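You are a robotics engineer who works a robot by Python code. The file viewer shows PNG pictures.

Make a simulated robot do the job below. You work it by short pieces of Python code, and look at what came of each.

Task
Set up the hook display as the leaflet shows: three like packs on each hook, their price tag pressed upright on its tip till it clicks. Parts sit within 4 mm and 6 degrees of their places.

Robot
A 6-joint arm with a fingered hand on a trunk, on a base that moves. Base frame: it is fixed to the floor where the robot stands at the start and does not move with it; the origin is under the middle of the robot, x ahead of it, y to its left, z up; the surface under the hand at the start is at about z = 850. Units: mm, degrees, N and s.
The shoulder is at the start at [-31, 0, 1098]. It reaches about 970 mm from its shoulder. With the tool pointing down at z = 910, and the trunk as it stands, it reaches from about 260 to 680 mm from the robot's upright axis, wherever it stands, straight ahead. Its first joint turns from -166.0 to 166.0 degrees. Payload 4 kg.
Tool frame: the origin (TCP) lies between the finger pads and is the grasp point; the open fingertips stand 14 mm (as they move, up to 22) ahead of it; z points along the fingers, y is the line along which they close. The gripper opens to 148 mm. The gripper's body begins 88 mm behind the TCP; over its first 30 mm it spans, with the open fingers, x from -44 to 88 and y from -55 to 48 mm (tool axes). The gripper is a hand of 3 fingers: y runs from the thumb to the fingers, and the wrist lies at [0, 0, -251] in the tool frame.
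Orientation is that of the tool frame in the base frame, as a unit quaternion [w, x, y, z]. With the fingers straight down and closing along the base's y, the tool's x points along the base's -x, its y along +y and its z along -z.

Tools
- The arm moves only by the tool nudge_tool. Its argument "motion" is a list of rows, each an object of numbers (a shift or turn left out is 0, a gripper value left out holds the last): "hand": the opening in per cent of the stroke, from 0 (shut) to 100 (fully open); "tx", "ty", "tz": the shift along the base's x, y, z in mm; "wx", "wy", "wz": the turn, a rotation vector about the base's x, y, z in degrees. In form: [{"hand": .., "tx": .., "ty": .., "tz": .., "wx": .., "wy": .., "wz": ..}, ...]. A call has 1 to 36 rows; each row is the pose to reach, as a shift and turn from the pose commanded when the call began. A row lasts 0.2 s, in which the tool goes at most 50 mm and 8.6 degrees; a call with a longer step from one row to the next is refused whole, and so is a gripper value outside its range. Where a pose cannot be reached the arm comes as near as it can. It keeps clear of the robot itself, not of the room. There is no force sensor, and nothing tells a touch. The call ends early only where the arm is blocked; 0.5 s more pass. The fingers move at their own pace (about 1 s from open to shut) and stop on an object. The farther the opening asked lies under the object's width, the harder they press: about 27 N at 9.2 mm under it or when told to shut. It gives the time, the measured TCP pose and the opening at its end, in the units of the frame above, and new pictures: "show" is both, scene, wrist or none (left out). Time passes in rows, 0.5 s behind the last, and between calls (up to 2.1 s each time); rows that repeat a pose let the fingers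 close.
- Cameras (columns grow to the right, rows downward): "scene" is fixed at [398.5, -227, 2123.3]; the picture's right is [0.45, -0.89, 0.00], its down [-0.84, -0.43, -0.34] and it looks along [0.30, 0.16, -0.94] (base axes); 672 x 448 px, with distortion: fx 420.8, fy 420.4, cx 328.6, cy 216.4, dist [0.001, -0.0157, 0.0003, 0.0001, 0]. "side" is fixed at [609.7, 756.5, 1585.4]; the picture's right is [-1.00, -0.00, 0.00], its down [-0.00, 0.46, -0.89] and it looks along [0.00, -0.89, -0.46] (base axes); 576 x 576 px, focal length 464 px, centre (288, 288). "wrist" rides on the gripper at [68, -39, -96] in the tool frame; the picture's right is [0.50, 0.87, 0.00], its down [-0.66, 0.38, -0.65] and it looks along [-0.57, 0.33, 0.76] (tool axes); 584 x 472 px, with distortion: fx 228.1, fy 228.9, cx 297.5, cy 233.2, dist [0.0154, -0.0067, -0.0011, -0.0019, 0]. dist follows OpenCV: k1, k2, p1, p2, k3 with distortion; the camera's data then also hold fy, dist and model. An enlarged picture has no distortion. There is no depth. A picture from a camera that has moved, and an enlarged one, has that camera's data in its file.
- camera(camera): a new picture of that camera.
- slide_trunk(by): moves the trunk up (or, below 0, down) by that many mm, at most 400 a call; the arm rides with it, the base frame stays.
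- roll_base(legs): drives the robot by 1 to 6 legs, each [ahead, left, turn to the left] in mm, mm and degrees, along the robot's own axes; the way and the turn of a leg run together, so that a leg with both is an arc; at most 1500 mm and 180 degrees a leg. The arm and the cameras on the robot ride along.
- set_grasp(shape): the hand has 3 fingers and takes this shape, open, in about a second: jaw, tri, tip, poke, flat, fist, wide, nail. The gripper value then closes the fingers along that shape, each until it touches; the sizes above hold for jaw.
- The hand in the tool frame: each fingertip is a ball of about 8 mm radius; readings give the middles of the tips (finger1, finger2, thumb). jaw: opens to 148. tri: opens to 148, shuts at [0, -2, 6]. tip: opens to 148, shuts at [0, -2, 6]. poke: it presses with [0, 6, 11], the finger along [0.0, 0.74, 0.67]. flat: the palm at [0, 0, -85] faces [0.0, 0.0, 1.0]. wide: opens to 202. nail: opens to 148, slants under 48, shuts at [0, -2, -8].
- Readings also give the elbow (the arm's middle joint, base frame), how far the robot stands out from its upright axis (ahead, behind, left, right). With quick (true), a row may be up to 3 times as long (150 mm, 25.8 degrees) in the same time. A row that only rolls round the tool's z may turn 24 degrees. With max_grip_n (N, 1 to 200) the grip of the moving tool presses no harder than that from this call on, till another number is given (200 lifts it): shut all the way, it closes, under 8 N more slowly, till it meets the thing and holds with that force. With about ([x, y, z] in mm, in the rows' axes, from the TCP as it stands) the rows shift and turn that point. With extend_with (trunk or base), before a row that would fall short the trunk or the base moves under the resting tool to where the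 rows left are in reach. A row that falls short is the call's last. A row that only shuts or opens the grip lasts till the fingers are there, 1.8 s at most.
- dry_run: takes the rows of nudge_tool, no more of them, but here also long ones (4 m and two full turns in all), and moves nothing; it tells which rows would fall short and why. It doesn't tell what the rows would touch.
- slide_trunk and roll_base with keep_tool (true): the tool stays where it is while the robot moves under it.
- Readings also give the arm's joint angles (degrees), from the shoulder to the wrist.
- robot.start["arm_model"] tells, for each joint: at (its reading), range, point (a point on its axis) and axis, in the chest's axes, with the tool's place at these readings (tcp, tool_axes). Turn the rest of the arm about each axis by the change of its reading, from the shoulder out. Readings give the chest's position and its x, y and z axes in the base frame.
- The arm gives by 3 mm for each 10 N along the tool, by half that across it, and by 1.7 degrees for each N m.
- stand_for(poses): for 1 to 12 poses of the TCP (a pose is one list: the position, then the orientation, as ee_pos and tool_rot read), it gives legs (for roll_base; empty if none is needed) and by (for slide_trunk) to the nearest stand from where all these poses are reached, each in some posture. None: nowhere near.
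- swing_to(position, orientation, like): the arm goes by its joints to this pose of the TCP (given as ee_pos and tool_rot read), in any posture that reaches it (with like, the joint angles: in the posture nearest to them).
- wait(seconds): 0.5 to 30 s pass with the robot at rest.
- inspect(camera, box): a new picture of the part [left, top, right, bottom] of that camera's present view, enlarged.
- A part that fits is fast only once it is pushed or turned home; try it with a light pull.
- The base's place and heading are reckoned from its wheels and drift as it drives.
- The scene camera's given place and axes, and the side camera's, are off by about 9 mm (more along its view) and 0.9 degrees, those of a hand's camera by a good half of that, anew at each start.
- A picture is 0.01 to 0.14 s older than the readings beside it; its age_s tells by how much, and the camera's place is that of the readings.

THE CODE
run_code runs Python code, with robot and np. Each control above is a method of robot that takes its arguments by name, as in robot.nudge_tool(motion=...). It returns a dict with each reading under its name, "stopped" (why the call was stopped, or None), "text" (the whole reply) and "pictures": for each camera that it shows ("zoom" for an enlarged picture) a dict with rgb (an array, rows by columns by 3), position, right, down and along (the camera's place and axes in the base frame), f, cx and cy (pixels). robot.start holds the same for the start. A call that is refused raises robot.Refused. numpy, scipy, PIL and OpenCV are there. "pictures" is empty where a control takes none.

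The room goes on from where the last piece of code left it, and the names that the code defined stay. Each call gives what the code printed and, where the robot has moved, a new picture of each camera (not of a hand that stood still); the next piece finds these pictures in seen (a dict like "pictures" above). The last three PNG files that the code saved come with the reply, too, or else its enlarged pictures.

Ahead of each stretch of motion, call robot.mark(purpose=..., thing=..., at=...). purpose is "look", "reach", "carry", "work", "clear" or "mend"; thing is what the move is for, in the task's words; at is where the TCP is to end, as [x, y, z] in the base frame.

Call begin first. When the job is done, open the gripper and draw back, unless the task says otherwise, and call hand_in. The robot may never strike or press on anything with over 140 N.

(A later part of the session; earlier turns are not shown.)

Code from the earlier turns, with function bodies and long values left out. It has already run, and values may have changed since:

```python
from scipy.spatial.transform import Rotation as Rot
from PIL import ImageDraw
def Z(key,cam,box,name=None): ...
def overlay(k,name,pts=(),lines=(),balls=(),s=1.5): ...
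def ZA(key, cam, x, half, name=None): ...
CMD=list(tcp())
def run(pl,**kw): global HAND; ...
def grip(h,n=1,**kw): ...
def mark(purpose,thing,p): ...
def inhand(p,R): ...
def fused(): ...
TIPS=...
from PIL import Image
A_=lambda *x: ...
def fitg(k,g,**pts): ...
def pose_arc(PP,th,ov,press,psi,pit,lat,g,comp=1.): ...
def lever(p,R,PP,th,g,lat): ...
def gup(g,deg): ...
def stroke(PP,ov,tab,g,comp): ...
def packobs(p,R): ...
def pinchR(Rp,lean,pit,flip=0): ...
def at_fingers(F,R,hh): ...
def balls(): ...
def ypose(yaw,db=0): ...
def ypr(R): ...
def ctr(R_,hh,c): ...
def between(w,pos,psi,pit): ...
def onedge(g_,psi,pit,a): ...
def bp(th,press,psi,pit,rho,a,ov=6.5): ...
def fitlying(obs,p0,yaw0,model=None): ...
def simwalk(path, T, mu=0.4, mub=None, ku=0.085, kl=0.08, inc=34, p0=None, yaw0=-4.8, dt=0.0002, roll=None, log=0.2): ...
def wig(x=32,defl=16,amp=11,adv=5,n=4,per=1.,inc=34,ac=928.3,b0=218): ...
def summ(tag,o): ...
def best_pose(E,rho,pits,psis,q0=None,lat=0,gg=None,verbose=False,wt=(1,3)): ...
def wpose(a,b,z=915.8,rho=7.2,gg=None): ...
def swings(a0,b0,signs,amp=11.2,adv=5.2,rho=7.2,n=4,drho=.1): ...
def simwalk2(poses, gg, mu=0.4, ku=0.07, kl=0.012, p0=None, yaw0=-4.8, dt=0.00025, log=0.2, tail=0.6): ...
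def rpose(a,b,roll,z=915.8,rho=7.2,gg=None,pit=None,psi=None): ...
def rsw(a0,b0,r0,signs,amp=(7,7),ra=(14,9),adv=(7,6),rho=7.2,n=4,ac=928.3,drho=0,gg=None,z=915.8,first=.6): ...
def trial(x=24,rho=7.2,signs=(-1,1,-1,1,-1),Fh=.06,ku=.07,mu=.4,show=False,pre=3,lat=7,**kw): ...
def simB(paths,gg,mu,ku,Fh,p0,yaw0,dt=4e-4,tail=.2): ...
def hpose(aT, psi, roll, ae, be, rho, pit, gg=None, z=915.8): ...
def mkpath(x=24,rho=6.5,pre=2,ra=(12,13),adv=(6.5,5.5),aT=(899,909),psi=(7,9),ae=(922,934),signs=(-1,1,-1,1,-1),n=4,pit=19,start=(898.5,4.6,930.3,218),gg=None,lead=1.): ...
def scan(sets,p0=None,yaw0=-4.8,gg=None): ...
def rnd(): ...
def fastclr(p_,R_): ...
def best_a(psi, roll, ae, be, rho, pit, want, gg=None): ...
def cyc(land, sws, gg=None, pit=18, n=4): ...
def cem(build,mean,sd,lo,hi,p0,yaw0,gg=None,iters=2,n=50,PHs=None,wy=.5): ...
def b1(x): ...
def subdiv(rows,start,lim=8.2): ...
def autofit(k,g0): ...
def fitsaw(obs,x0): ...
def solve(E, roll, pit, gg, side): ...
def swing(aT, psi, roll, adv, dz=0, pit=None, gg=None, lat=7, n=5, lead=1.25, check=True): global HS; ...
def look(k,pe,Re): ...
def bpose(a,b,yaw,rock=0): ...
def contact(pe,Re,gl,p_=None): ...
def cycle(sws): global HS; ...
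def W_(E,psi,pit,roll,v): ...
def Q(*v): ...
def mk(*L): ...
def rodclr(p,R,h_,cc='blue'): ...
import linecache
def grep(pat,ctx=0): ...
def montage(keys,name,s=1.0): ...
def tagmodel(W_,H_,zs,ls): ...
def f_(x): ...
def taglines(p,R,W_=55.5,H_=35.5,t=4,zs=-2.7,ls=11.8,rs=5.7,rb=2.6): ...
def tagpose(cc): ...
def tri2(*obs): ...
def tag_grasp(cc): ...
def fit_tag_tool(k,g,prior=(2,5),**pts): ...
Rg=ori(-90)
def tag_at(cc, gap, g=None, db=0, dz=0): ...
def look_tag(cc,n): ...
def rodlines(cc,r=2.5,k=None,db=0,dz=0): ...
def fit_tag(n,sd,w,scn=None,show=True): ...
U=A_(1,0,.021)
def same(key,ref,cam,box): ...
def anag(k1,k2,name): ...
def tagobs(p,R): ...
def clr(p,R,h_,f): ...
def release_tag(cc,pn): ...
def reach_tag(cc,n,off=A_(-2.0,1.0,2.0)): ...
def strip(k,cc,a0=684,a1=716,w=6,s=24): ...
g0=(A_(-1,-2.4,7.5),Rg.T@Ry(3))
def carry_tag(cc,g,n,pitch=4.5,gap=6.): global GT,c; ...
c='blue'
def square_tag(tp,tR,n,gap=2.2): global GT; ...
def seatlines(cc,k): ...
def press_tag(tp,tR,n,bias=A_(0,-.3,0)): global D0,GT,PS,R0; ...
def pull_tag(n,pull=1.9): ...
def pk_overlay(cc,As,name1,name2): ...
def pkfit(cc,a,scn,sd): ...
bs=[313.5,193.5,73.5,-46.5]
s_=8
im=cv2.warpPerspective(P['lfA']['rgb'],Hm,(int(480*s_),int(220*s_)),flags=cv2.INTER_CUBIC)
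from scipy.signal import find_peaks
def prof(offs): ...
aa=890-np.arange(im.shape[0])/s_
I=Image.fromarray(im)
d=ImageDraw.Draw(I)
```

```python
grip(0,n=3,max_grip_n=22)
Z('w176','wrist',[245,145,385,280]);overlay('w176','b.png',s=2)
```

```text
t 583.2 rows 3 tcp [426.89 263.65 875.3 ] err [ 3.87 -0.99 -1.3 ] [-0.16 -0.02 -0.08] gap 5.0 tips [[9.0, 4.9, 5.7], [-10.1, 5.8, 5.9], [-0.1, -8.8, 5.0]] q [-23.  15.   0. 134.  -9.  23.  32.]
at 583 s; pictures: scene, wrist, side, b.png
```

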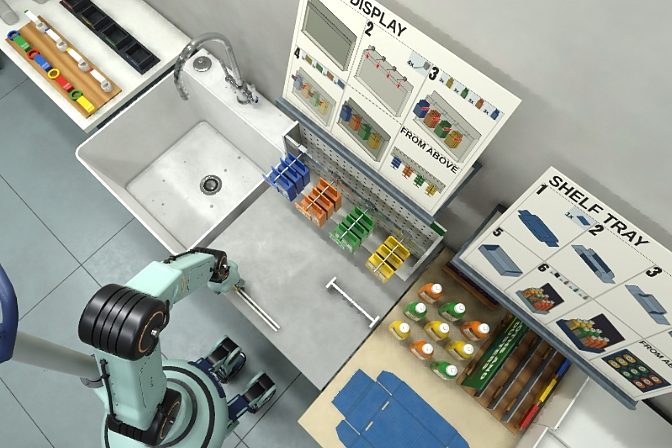

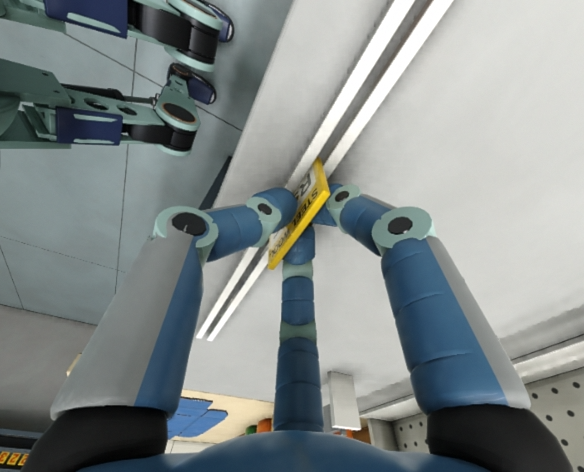

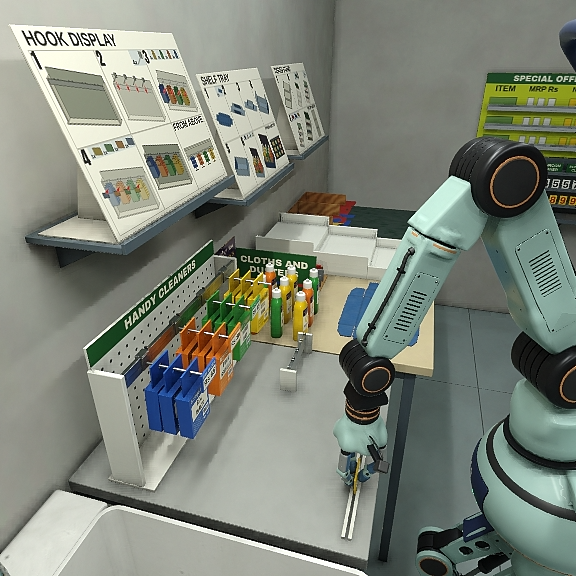

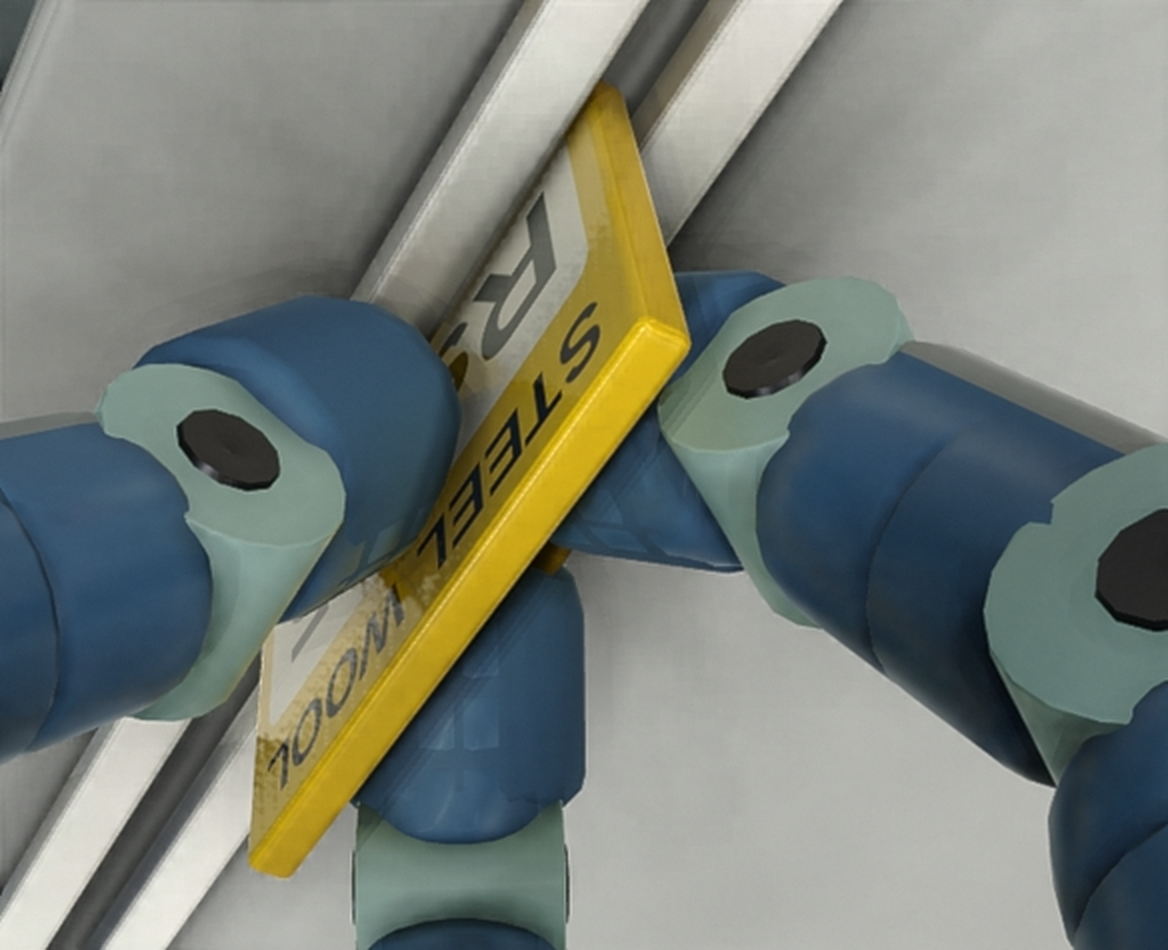

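```python
gy=fit_tag_tool('w176',g0,tFTL=(644,317),tRTL=(692,340),tFTR=(247,864),tRTR=(288,879),tFBL=(594,76));print(np.degrees(Rot.from_matrix(Rg@gy[1]).as_rotvec()))
carry_tag('yellow',gy,177,pitch=7,gap=5)
```

```text
in hand [-1.3 -2.9  8.5] dx [-0.3 -0.5  1.  -2.  -0.1 -0.1] rms 0.31 sd [0.2 0.2 0.3 0.4 0.3 0.2]
[-0.11  1.03  0.06]
t 587.9 rows 21 tcp [ 674.55  -43.18 1099.1 ] err [ 2.04  0.51 -0.46] [-0.11  0.17 -0.13] gap 5.1 tips [[8.2, 6.1, 6.0], [-9.2, 5.9, 6.2], [0.0, -8.5, 5.6]] q [ 20.  22.   0.  76.   6.  67. -20.]
read-CMD [ 2.04  0.51 -0.46] cam-CMD [ 3.45 -1.43  0.08]
w177b 23 [-0.27  0.32]
shot [-0.55  0.26 -1.25 -0.07  0.04 -0.02] rms 0.266533204057872
at 588 s; pictures: scene, wrist, side, a.png, b.png, c.png
```

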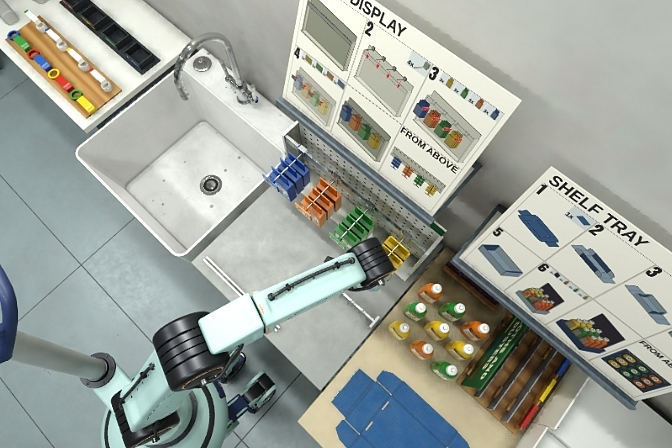

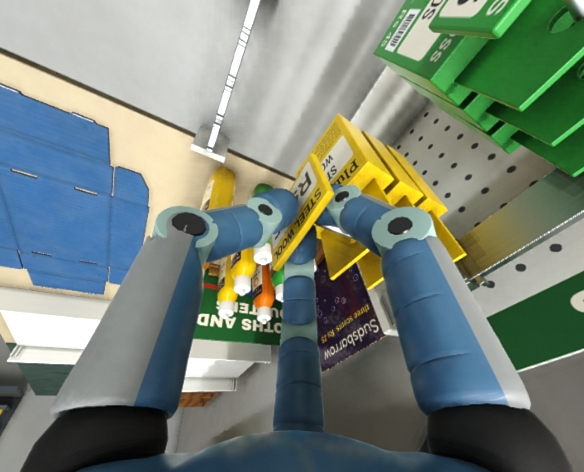

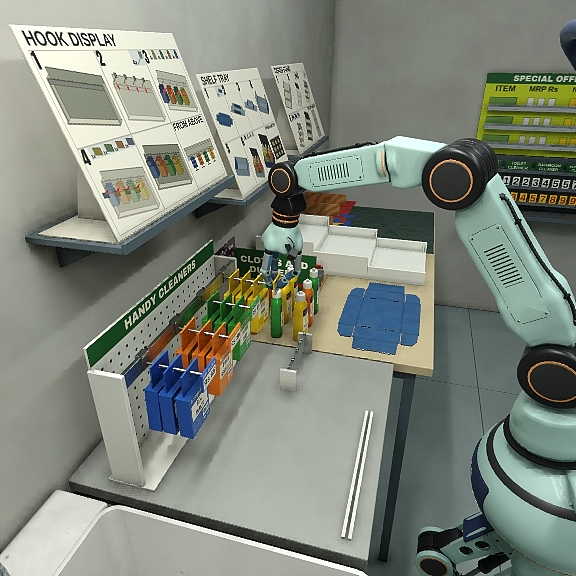

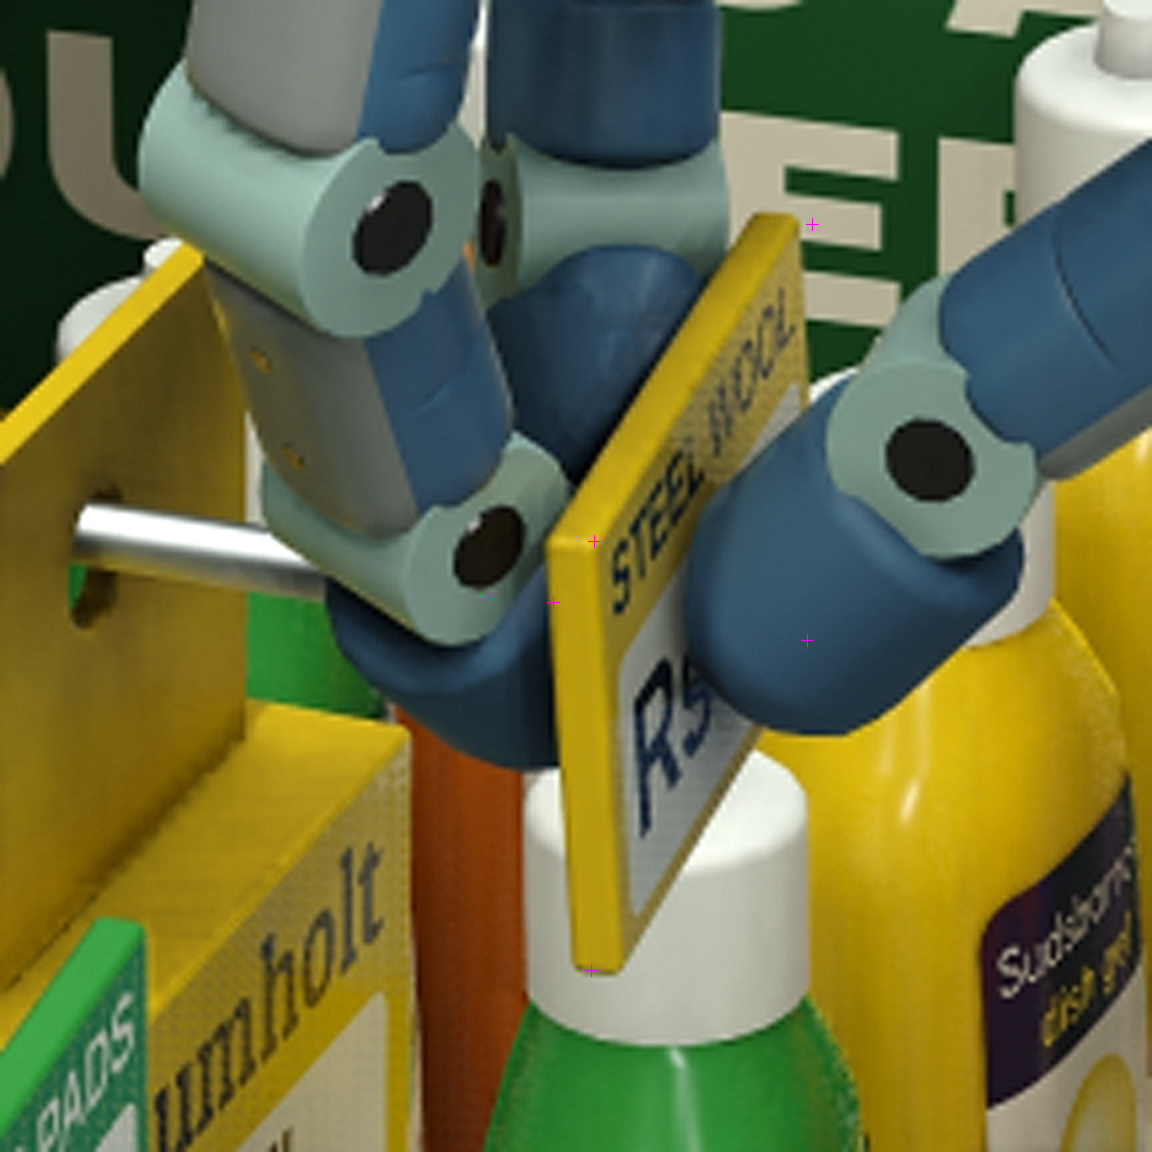

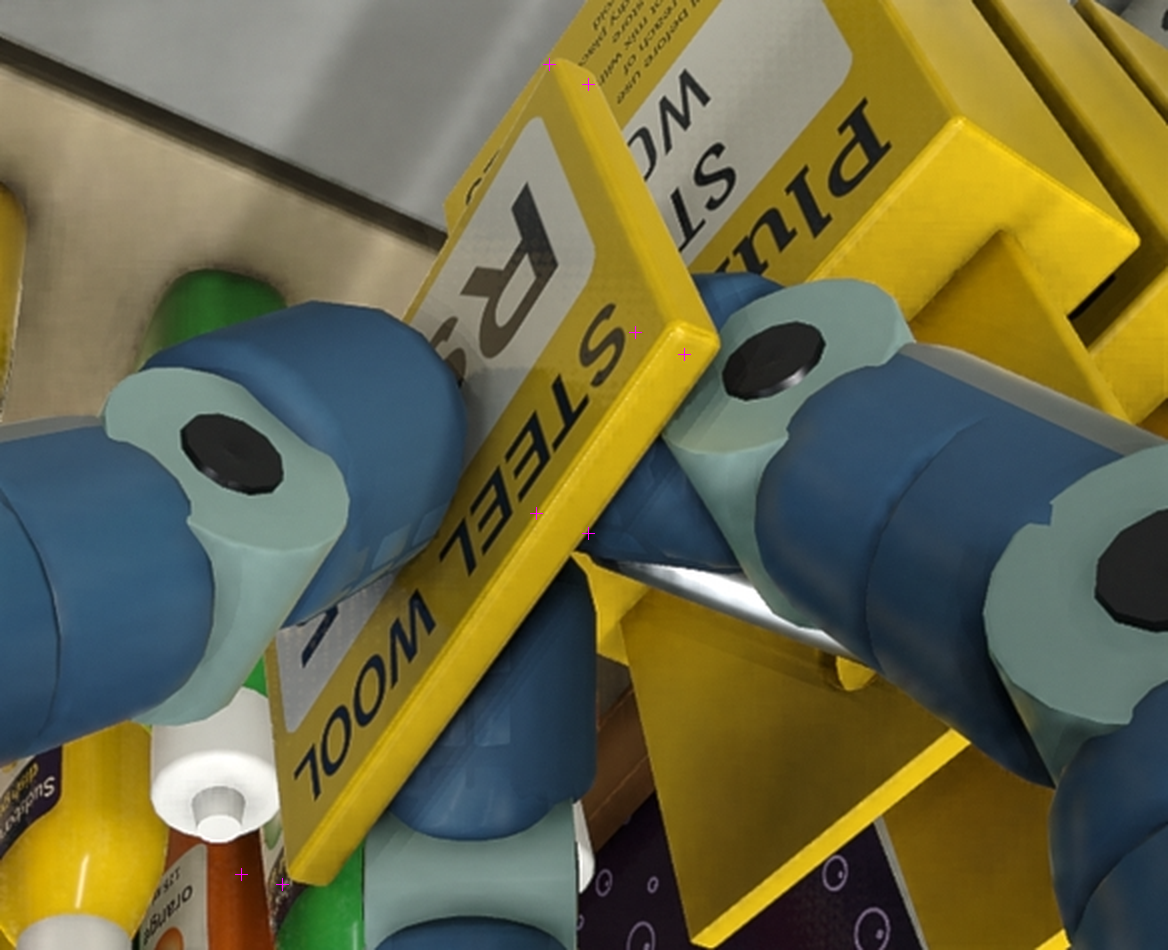

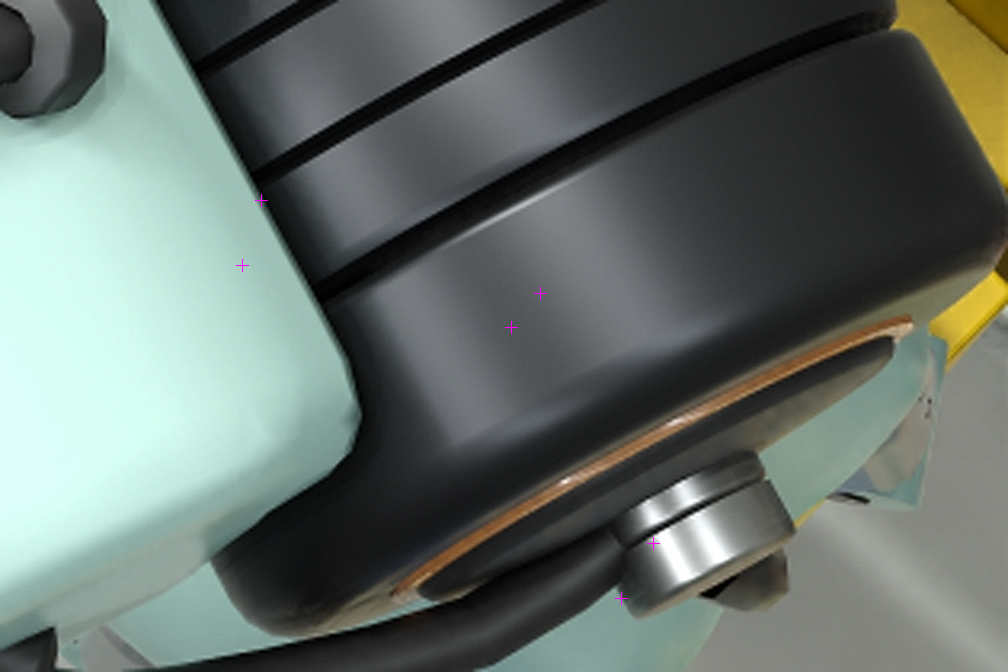

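```python
tp,tR=fit_tag(177,dict(TL=(571,544),TR=(775,215),BL=(597,971)),dict(FTL=(677,320),RTL=(721,341),FTR=(289,876),RTR=(330,887),FBL=(553,56)))
```

```text
fit [ 673.23  -45.87 1092.05] rot [-1.07  1.89  1.33] rms 0.7441129884206893 sd [0.12 0.17 0.18 0.21 0.33 0.19]
SE [ 684.84  -45.66 1088.96] - rod [0.   1.59 0.16] gap 4.363465702571261
at 588 s; pictures: a.png, b.png, c.png
```

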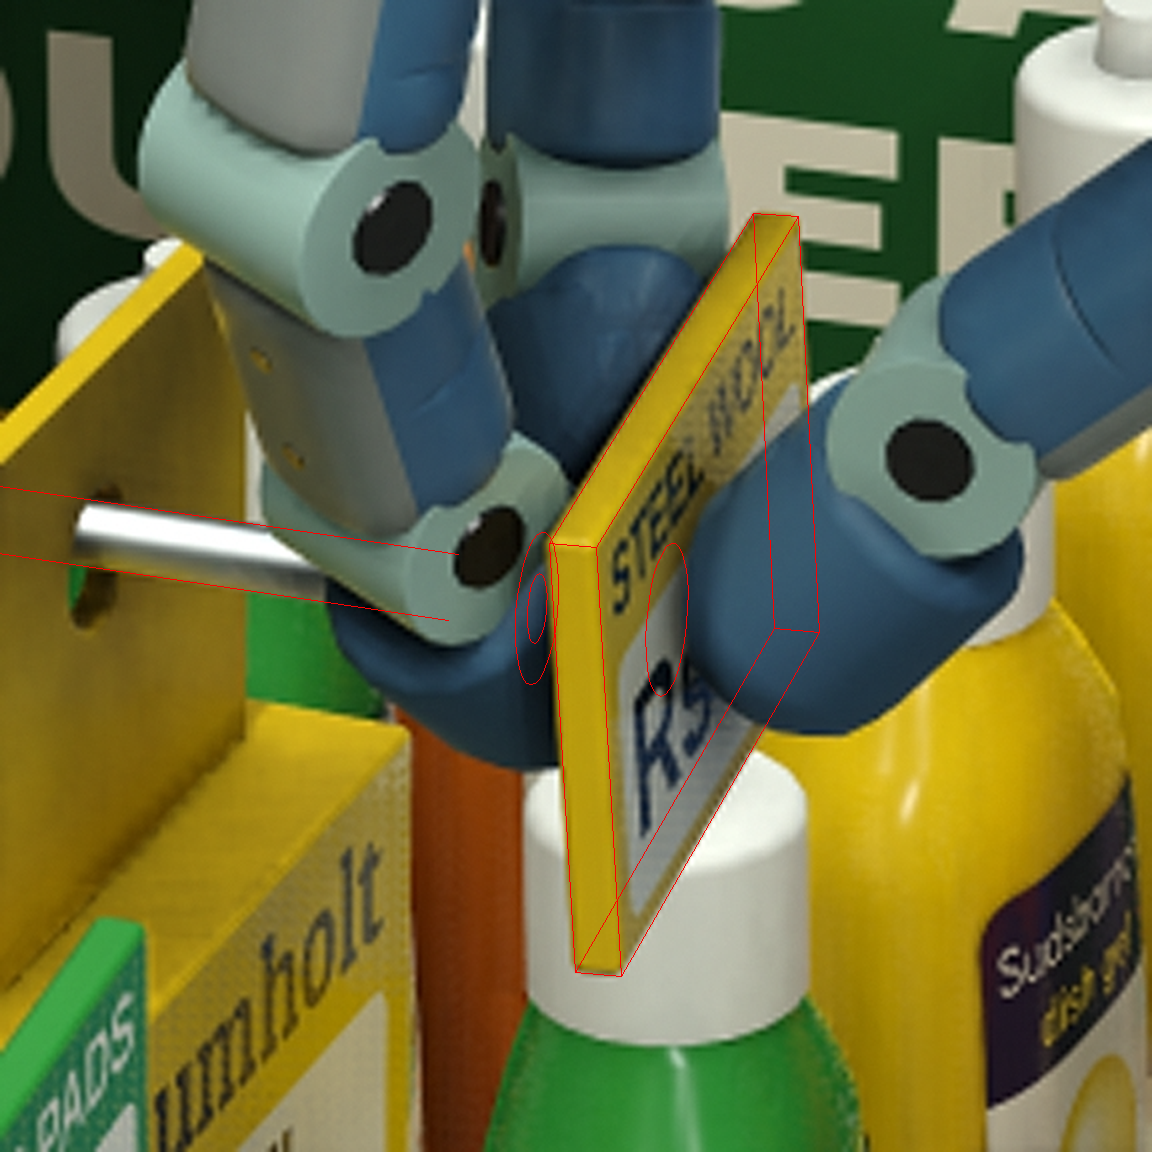

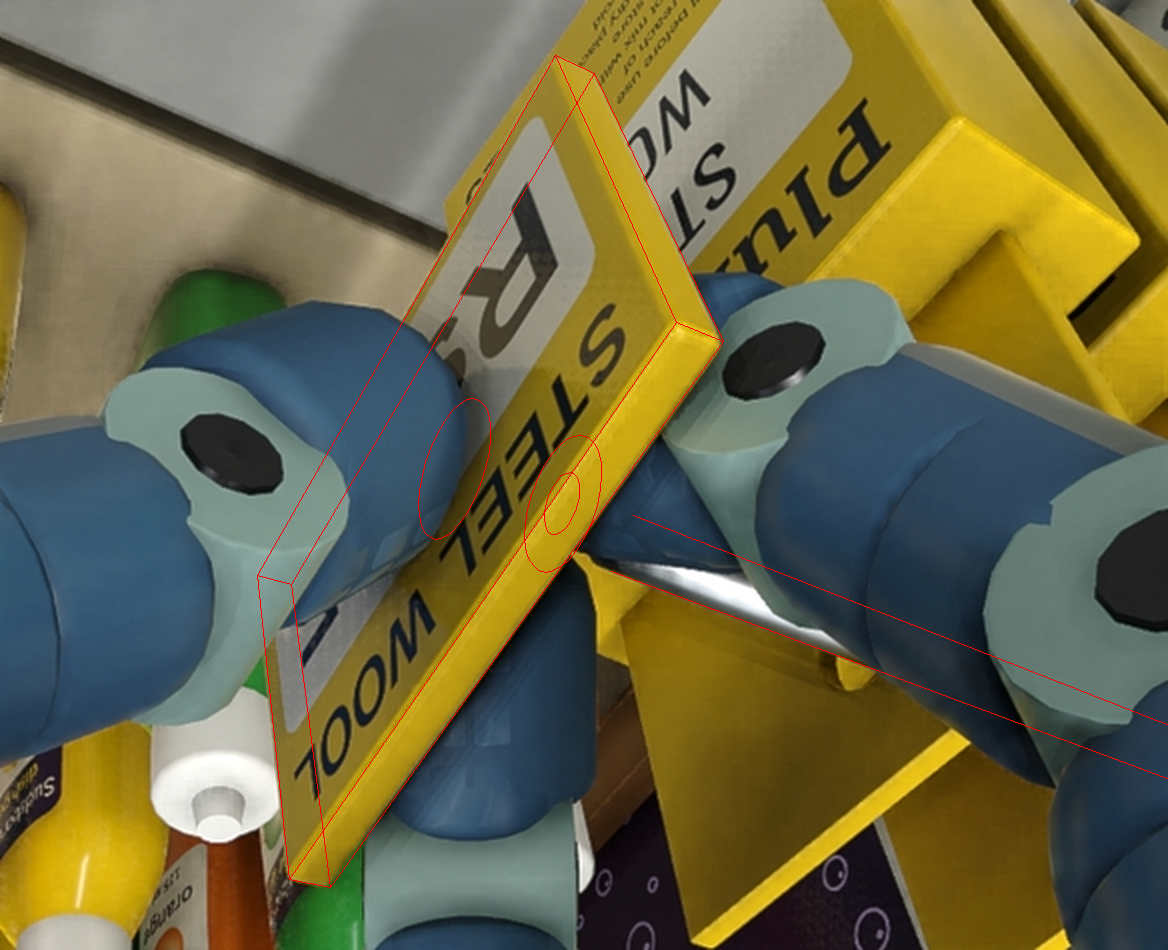

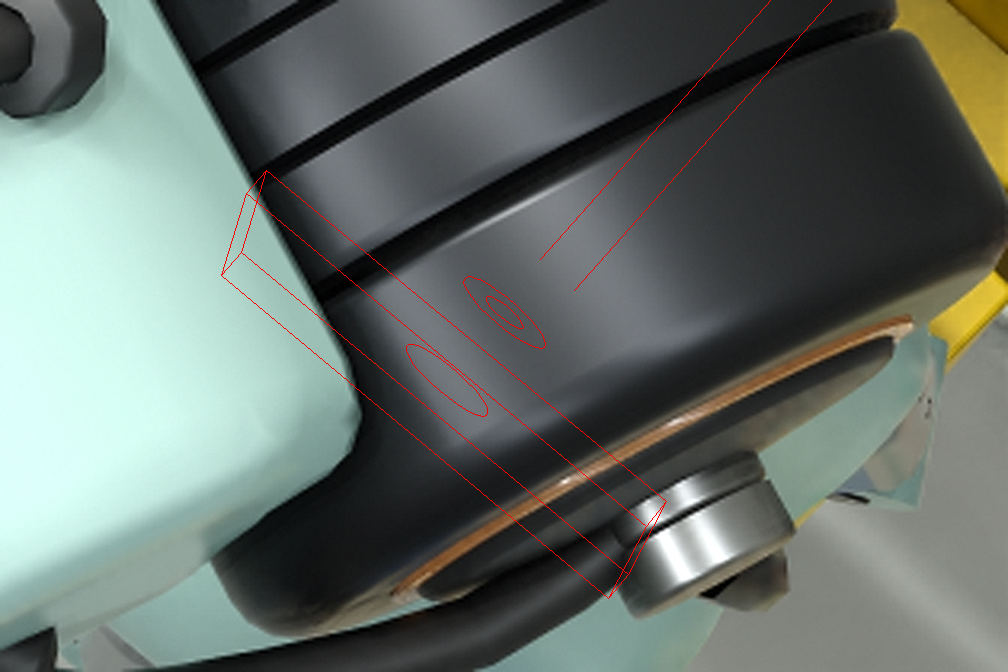

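```python
square_tag(tp,tR,178,gap=1.8)
```

```text
[ 2.05 -1.5  -0.75]
t 588.8 rows 2 tcp [ 677.83  -45.42 1098.1 ] err [ 3.26 -0.24 -0.72] [-0.07 -0.04  0.41] gap 5.1 tips [[8.6, 5.7, 4.8], [-9.4, 5.9, 6.0], [0.0, -8.5, 5.6]] q [ 21.  20.   0.  79.   9.  63. -22.]
read-CMD [ 3.26 -0.24 -0.72] cam-CMD [ 2.9  -1.26 -0.78]
w178b 26 [ 0.19 -1.6 ]
shot [ 0.24  0.94 -0.62 -0.03 -0.   -0.1 ] rms 0.6688213078969525
at 589 s; pictures: scene, wrist, side, a.png, b.png, c.png
```

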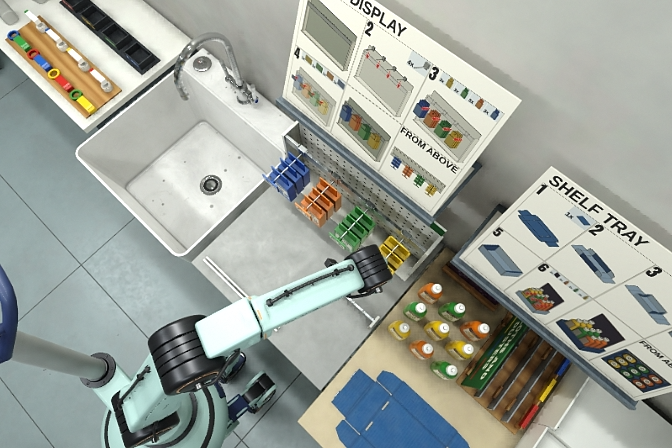

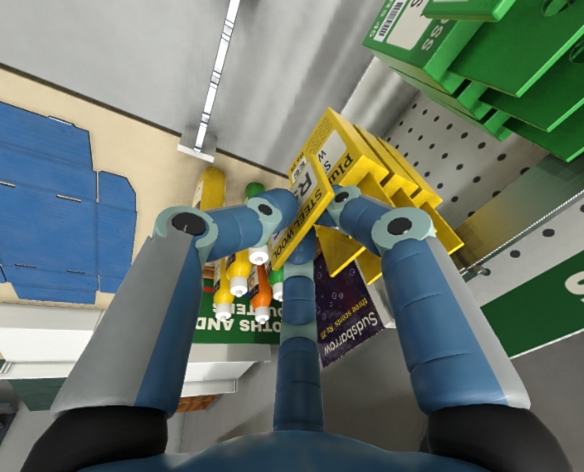

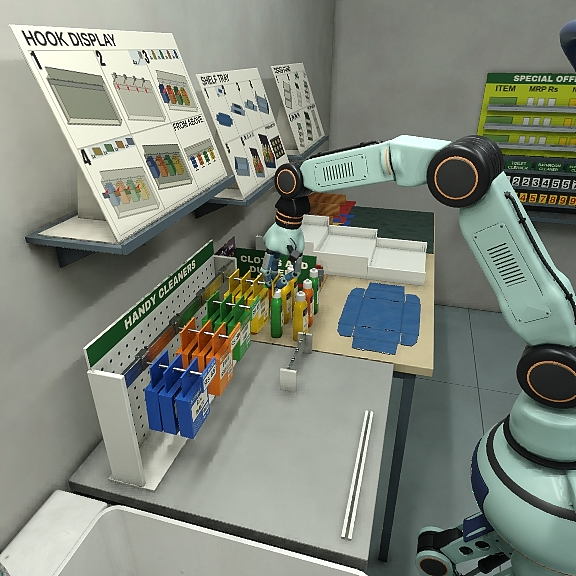

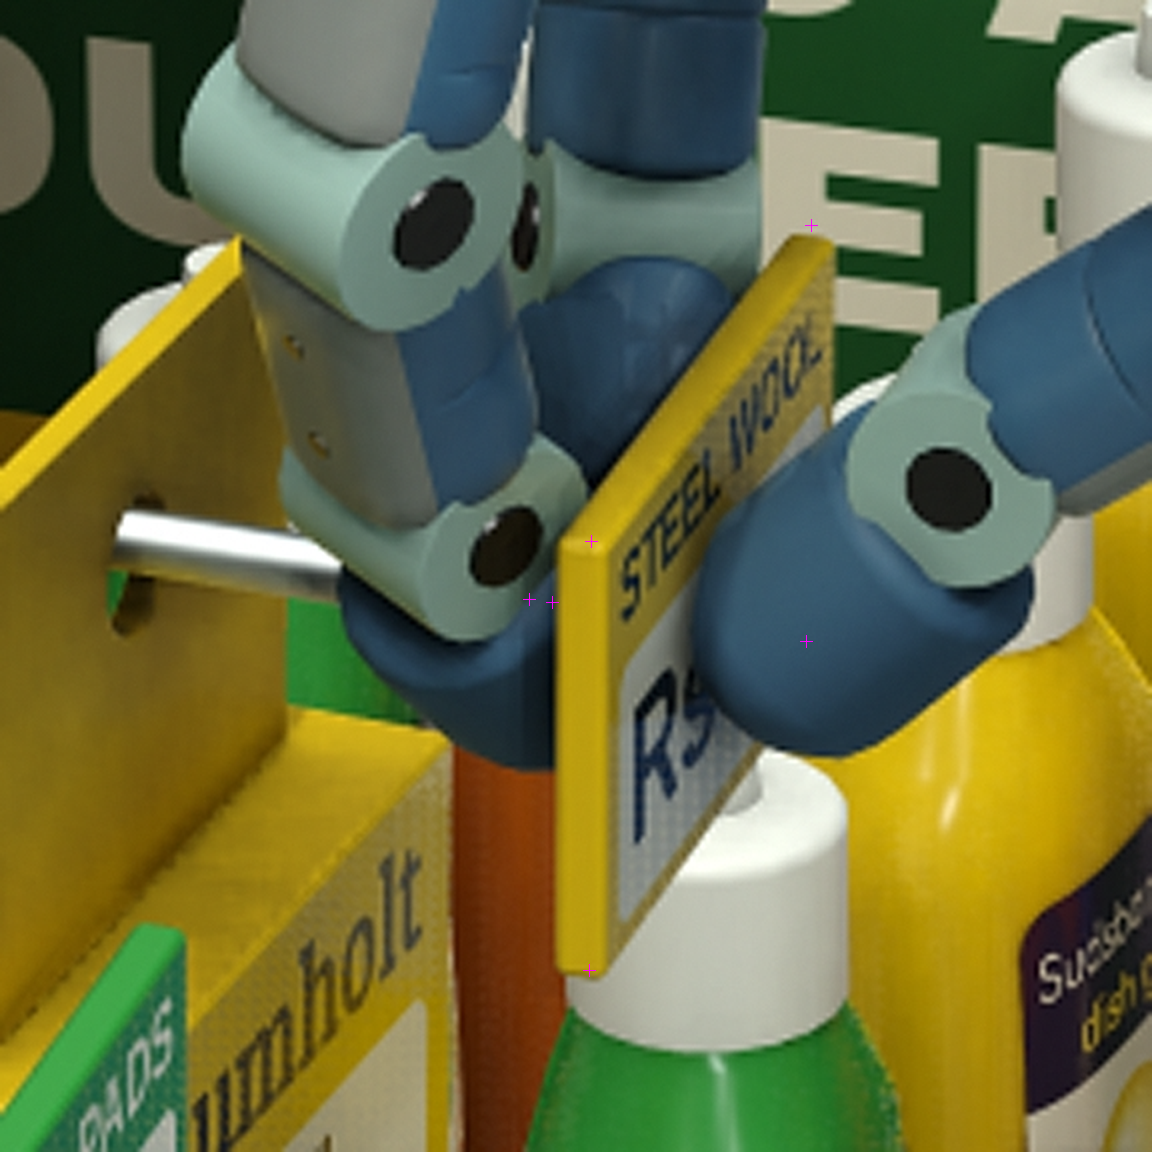

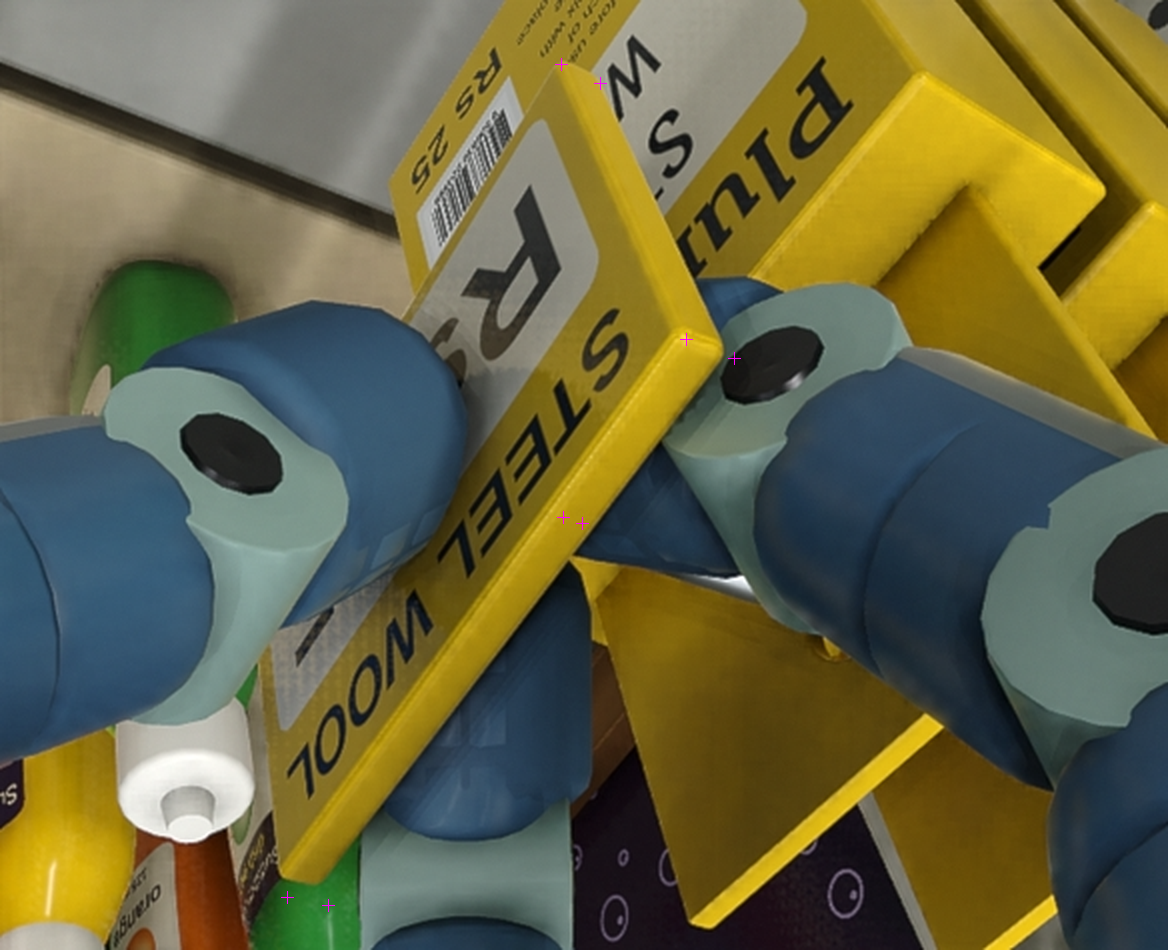

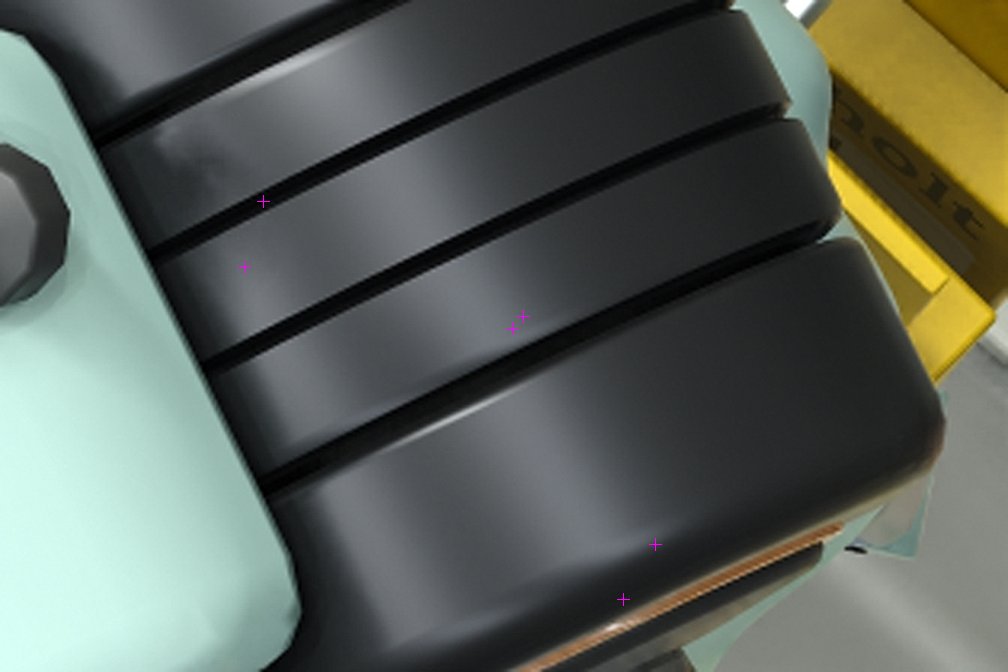

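```python
tp,tR=fit_tag(178,dict(TL=(582,547),TR=(813,237),BL=(580,974)),dict(FTL=(681,327),RTL=(724,347),FTR=(279,874),RTR=(319,885),FBL=(558,60)),show=False)
press_tag(tp,tR,179,bias=A_(0,0,0))
```

```text
fit [ 676.09  -47.87 1090.15] rot [ 0.23 -1.33 -0.86] rms 0.714621630800265 sd [0.12 0.16 0.17 0.2  0.32 0.2 ]
SE [ 687.85  -48.03 1087.73] - rod [ 0.   -0.78 -1.14] gap 1.353228492669814
Traceback (most recent call last):
  File "code425", line 2, in <module>
    press_tag(tp,tR,179,bias=A_(0,0,0))
    ~~~~~~~~~^^^^^^^^^^^^^^^^^^^^^^^^^^
  File "code404", line 7, in press_tag
    assert np.linalg.norm(e)<1.2,e
           ^^^^^^^^^^^^^^^^^^^^^
AssertionError: [ 0.   -0.78 -1.14]
at 589 s; pictures: none, as the robot has not moved
```

```python
GT=inhand(tp,tR);gap=1.35;R0=CMD[1].copy();PS=CMD[0]+[0,.8,1.0];D0=gap+8.3
mark('work',c+' price tag',PS+U*D0)
run([(PS+U*d,R0,0.) for d in (0,gap+.2,gap+2.6,gap+5.4,D0,D0+2.3,D0+4.3,D0+5.8,D0+5.8)],max_grip_n=28);fused()
k='sd179';ZA(k,'side',TIPS[c]+[7,0,2],36);overlay(k,'a.png',lines=seatlines(c,k),s=1.5)
```

```text
t 590.7 rows 9 tcp [ 688.19  -46.34 1099.7 ] err [-1.83 -1.95 -0.44] [-0.06  0.12  0.16] gap 5.5 tips [[8.2, 3.2, 6.5], [-8.7, 4.5, 4.6], [0.5, -8.5, 5.1]] q [ 20.  22.   0.  75.   8.  64. -21.]
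read-CMD [-1.83 -1.95 -0.44] cam-CMD [-1.29 -2.74 -1.17]
at 591 s; pictures: scene, wrist, side, a.png
```

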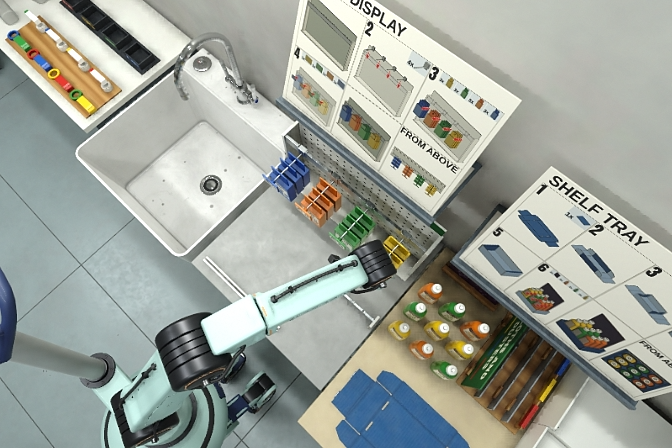

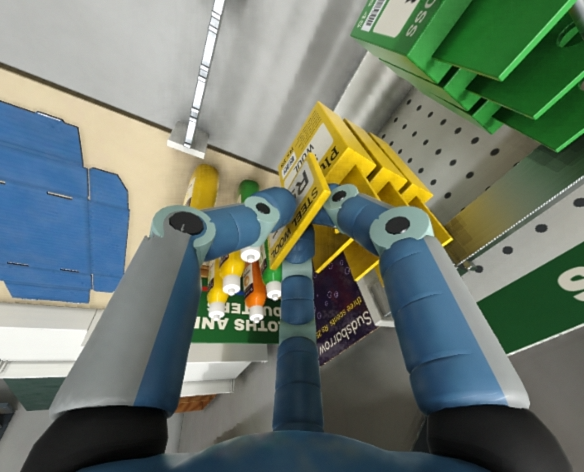

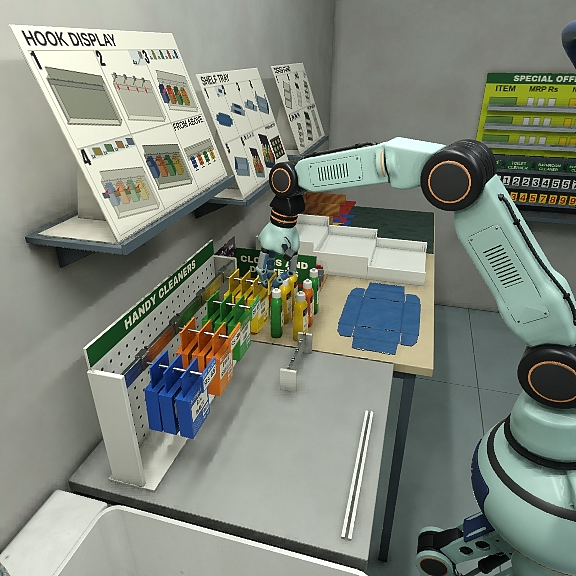

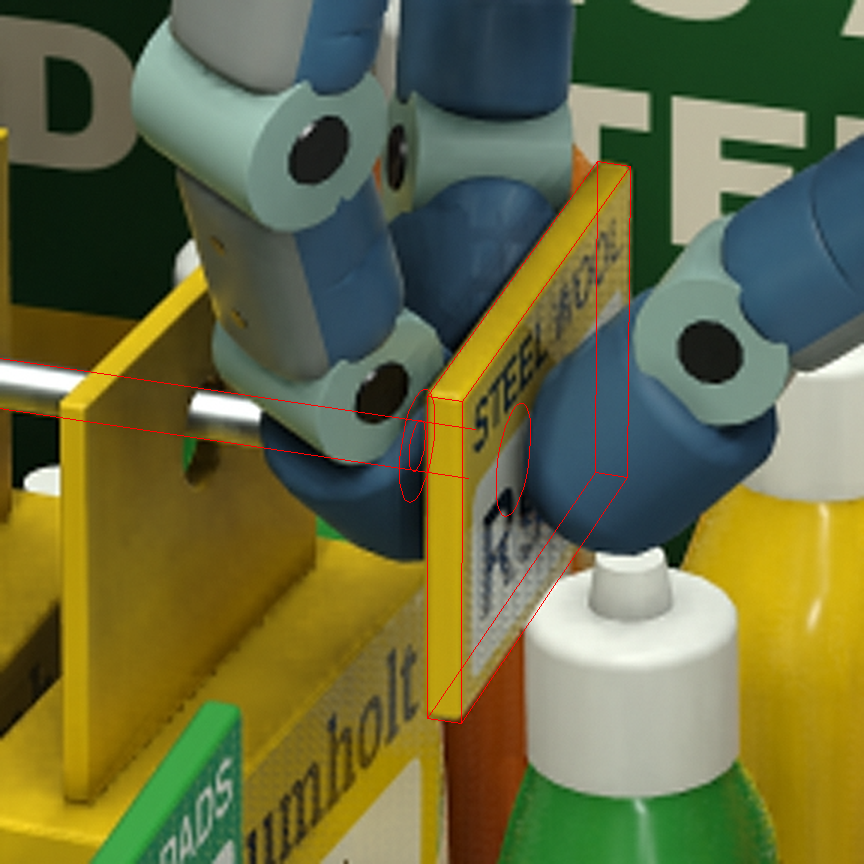

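```python
pull_tag(180,2.4);anag('sd179','sd180','b.png')
```

```text
t 591.5 rows 3 tcp [ 687.1  -46.1 1099.8] err [ 5.28 -1.72 -0.17] [-0.13 -0.13  0.32] gap 5.4 tips [[8.0, 5.1, 6.0], [-9.4, 5.7, 5.6], [0.5, -7.7, 4.7]] q [ 20.  21.   0.  76.   8.  64. -21.]
read-CMD [ 5.28 -1.72 -0.17] cam-CMD [ 5.82 -1.47 -0.77]
at 591 s; pictures: scene, wrist, side, b.png
```

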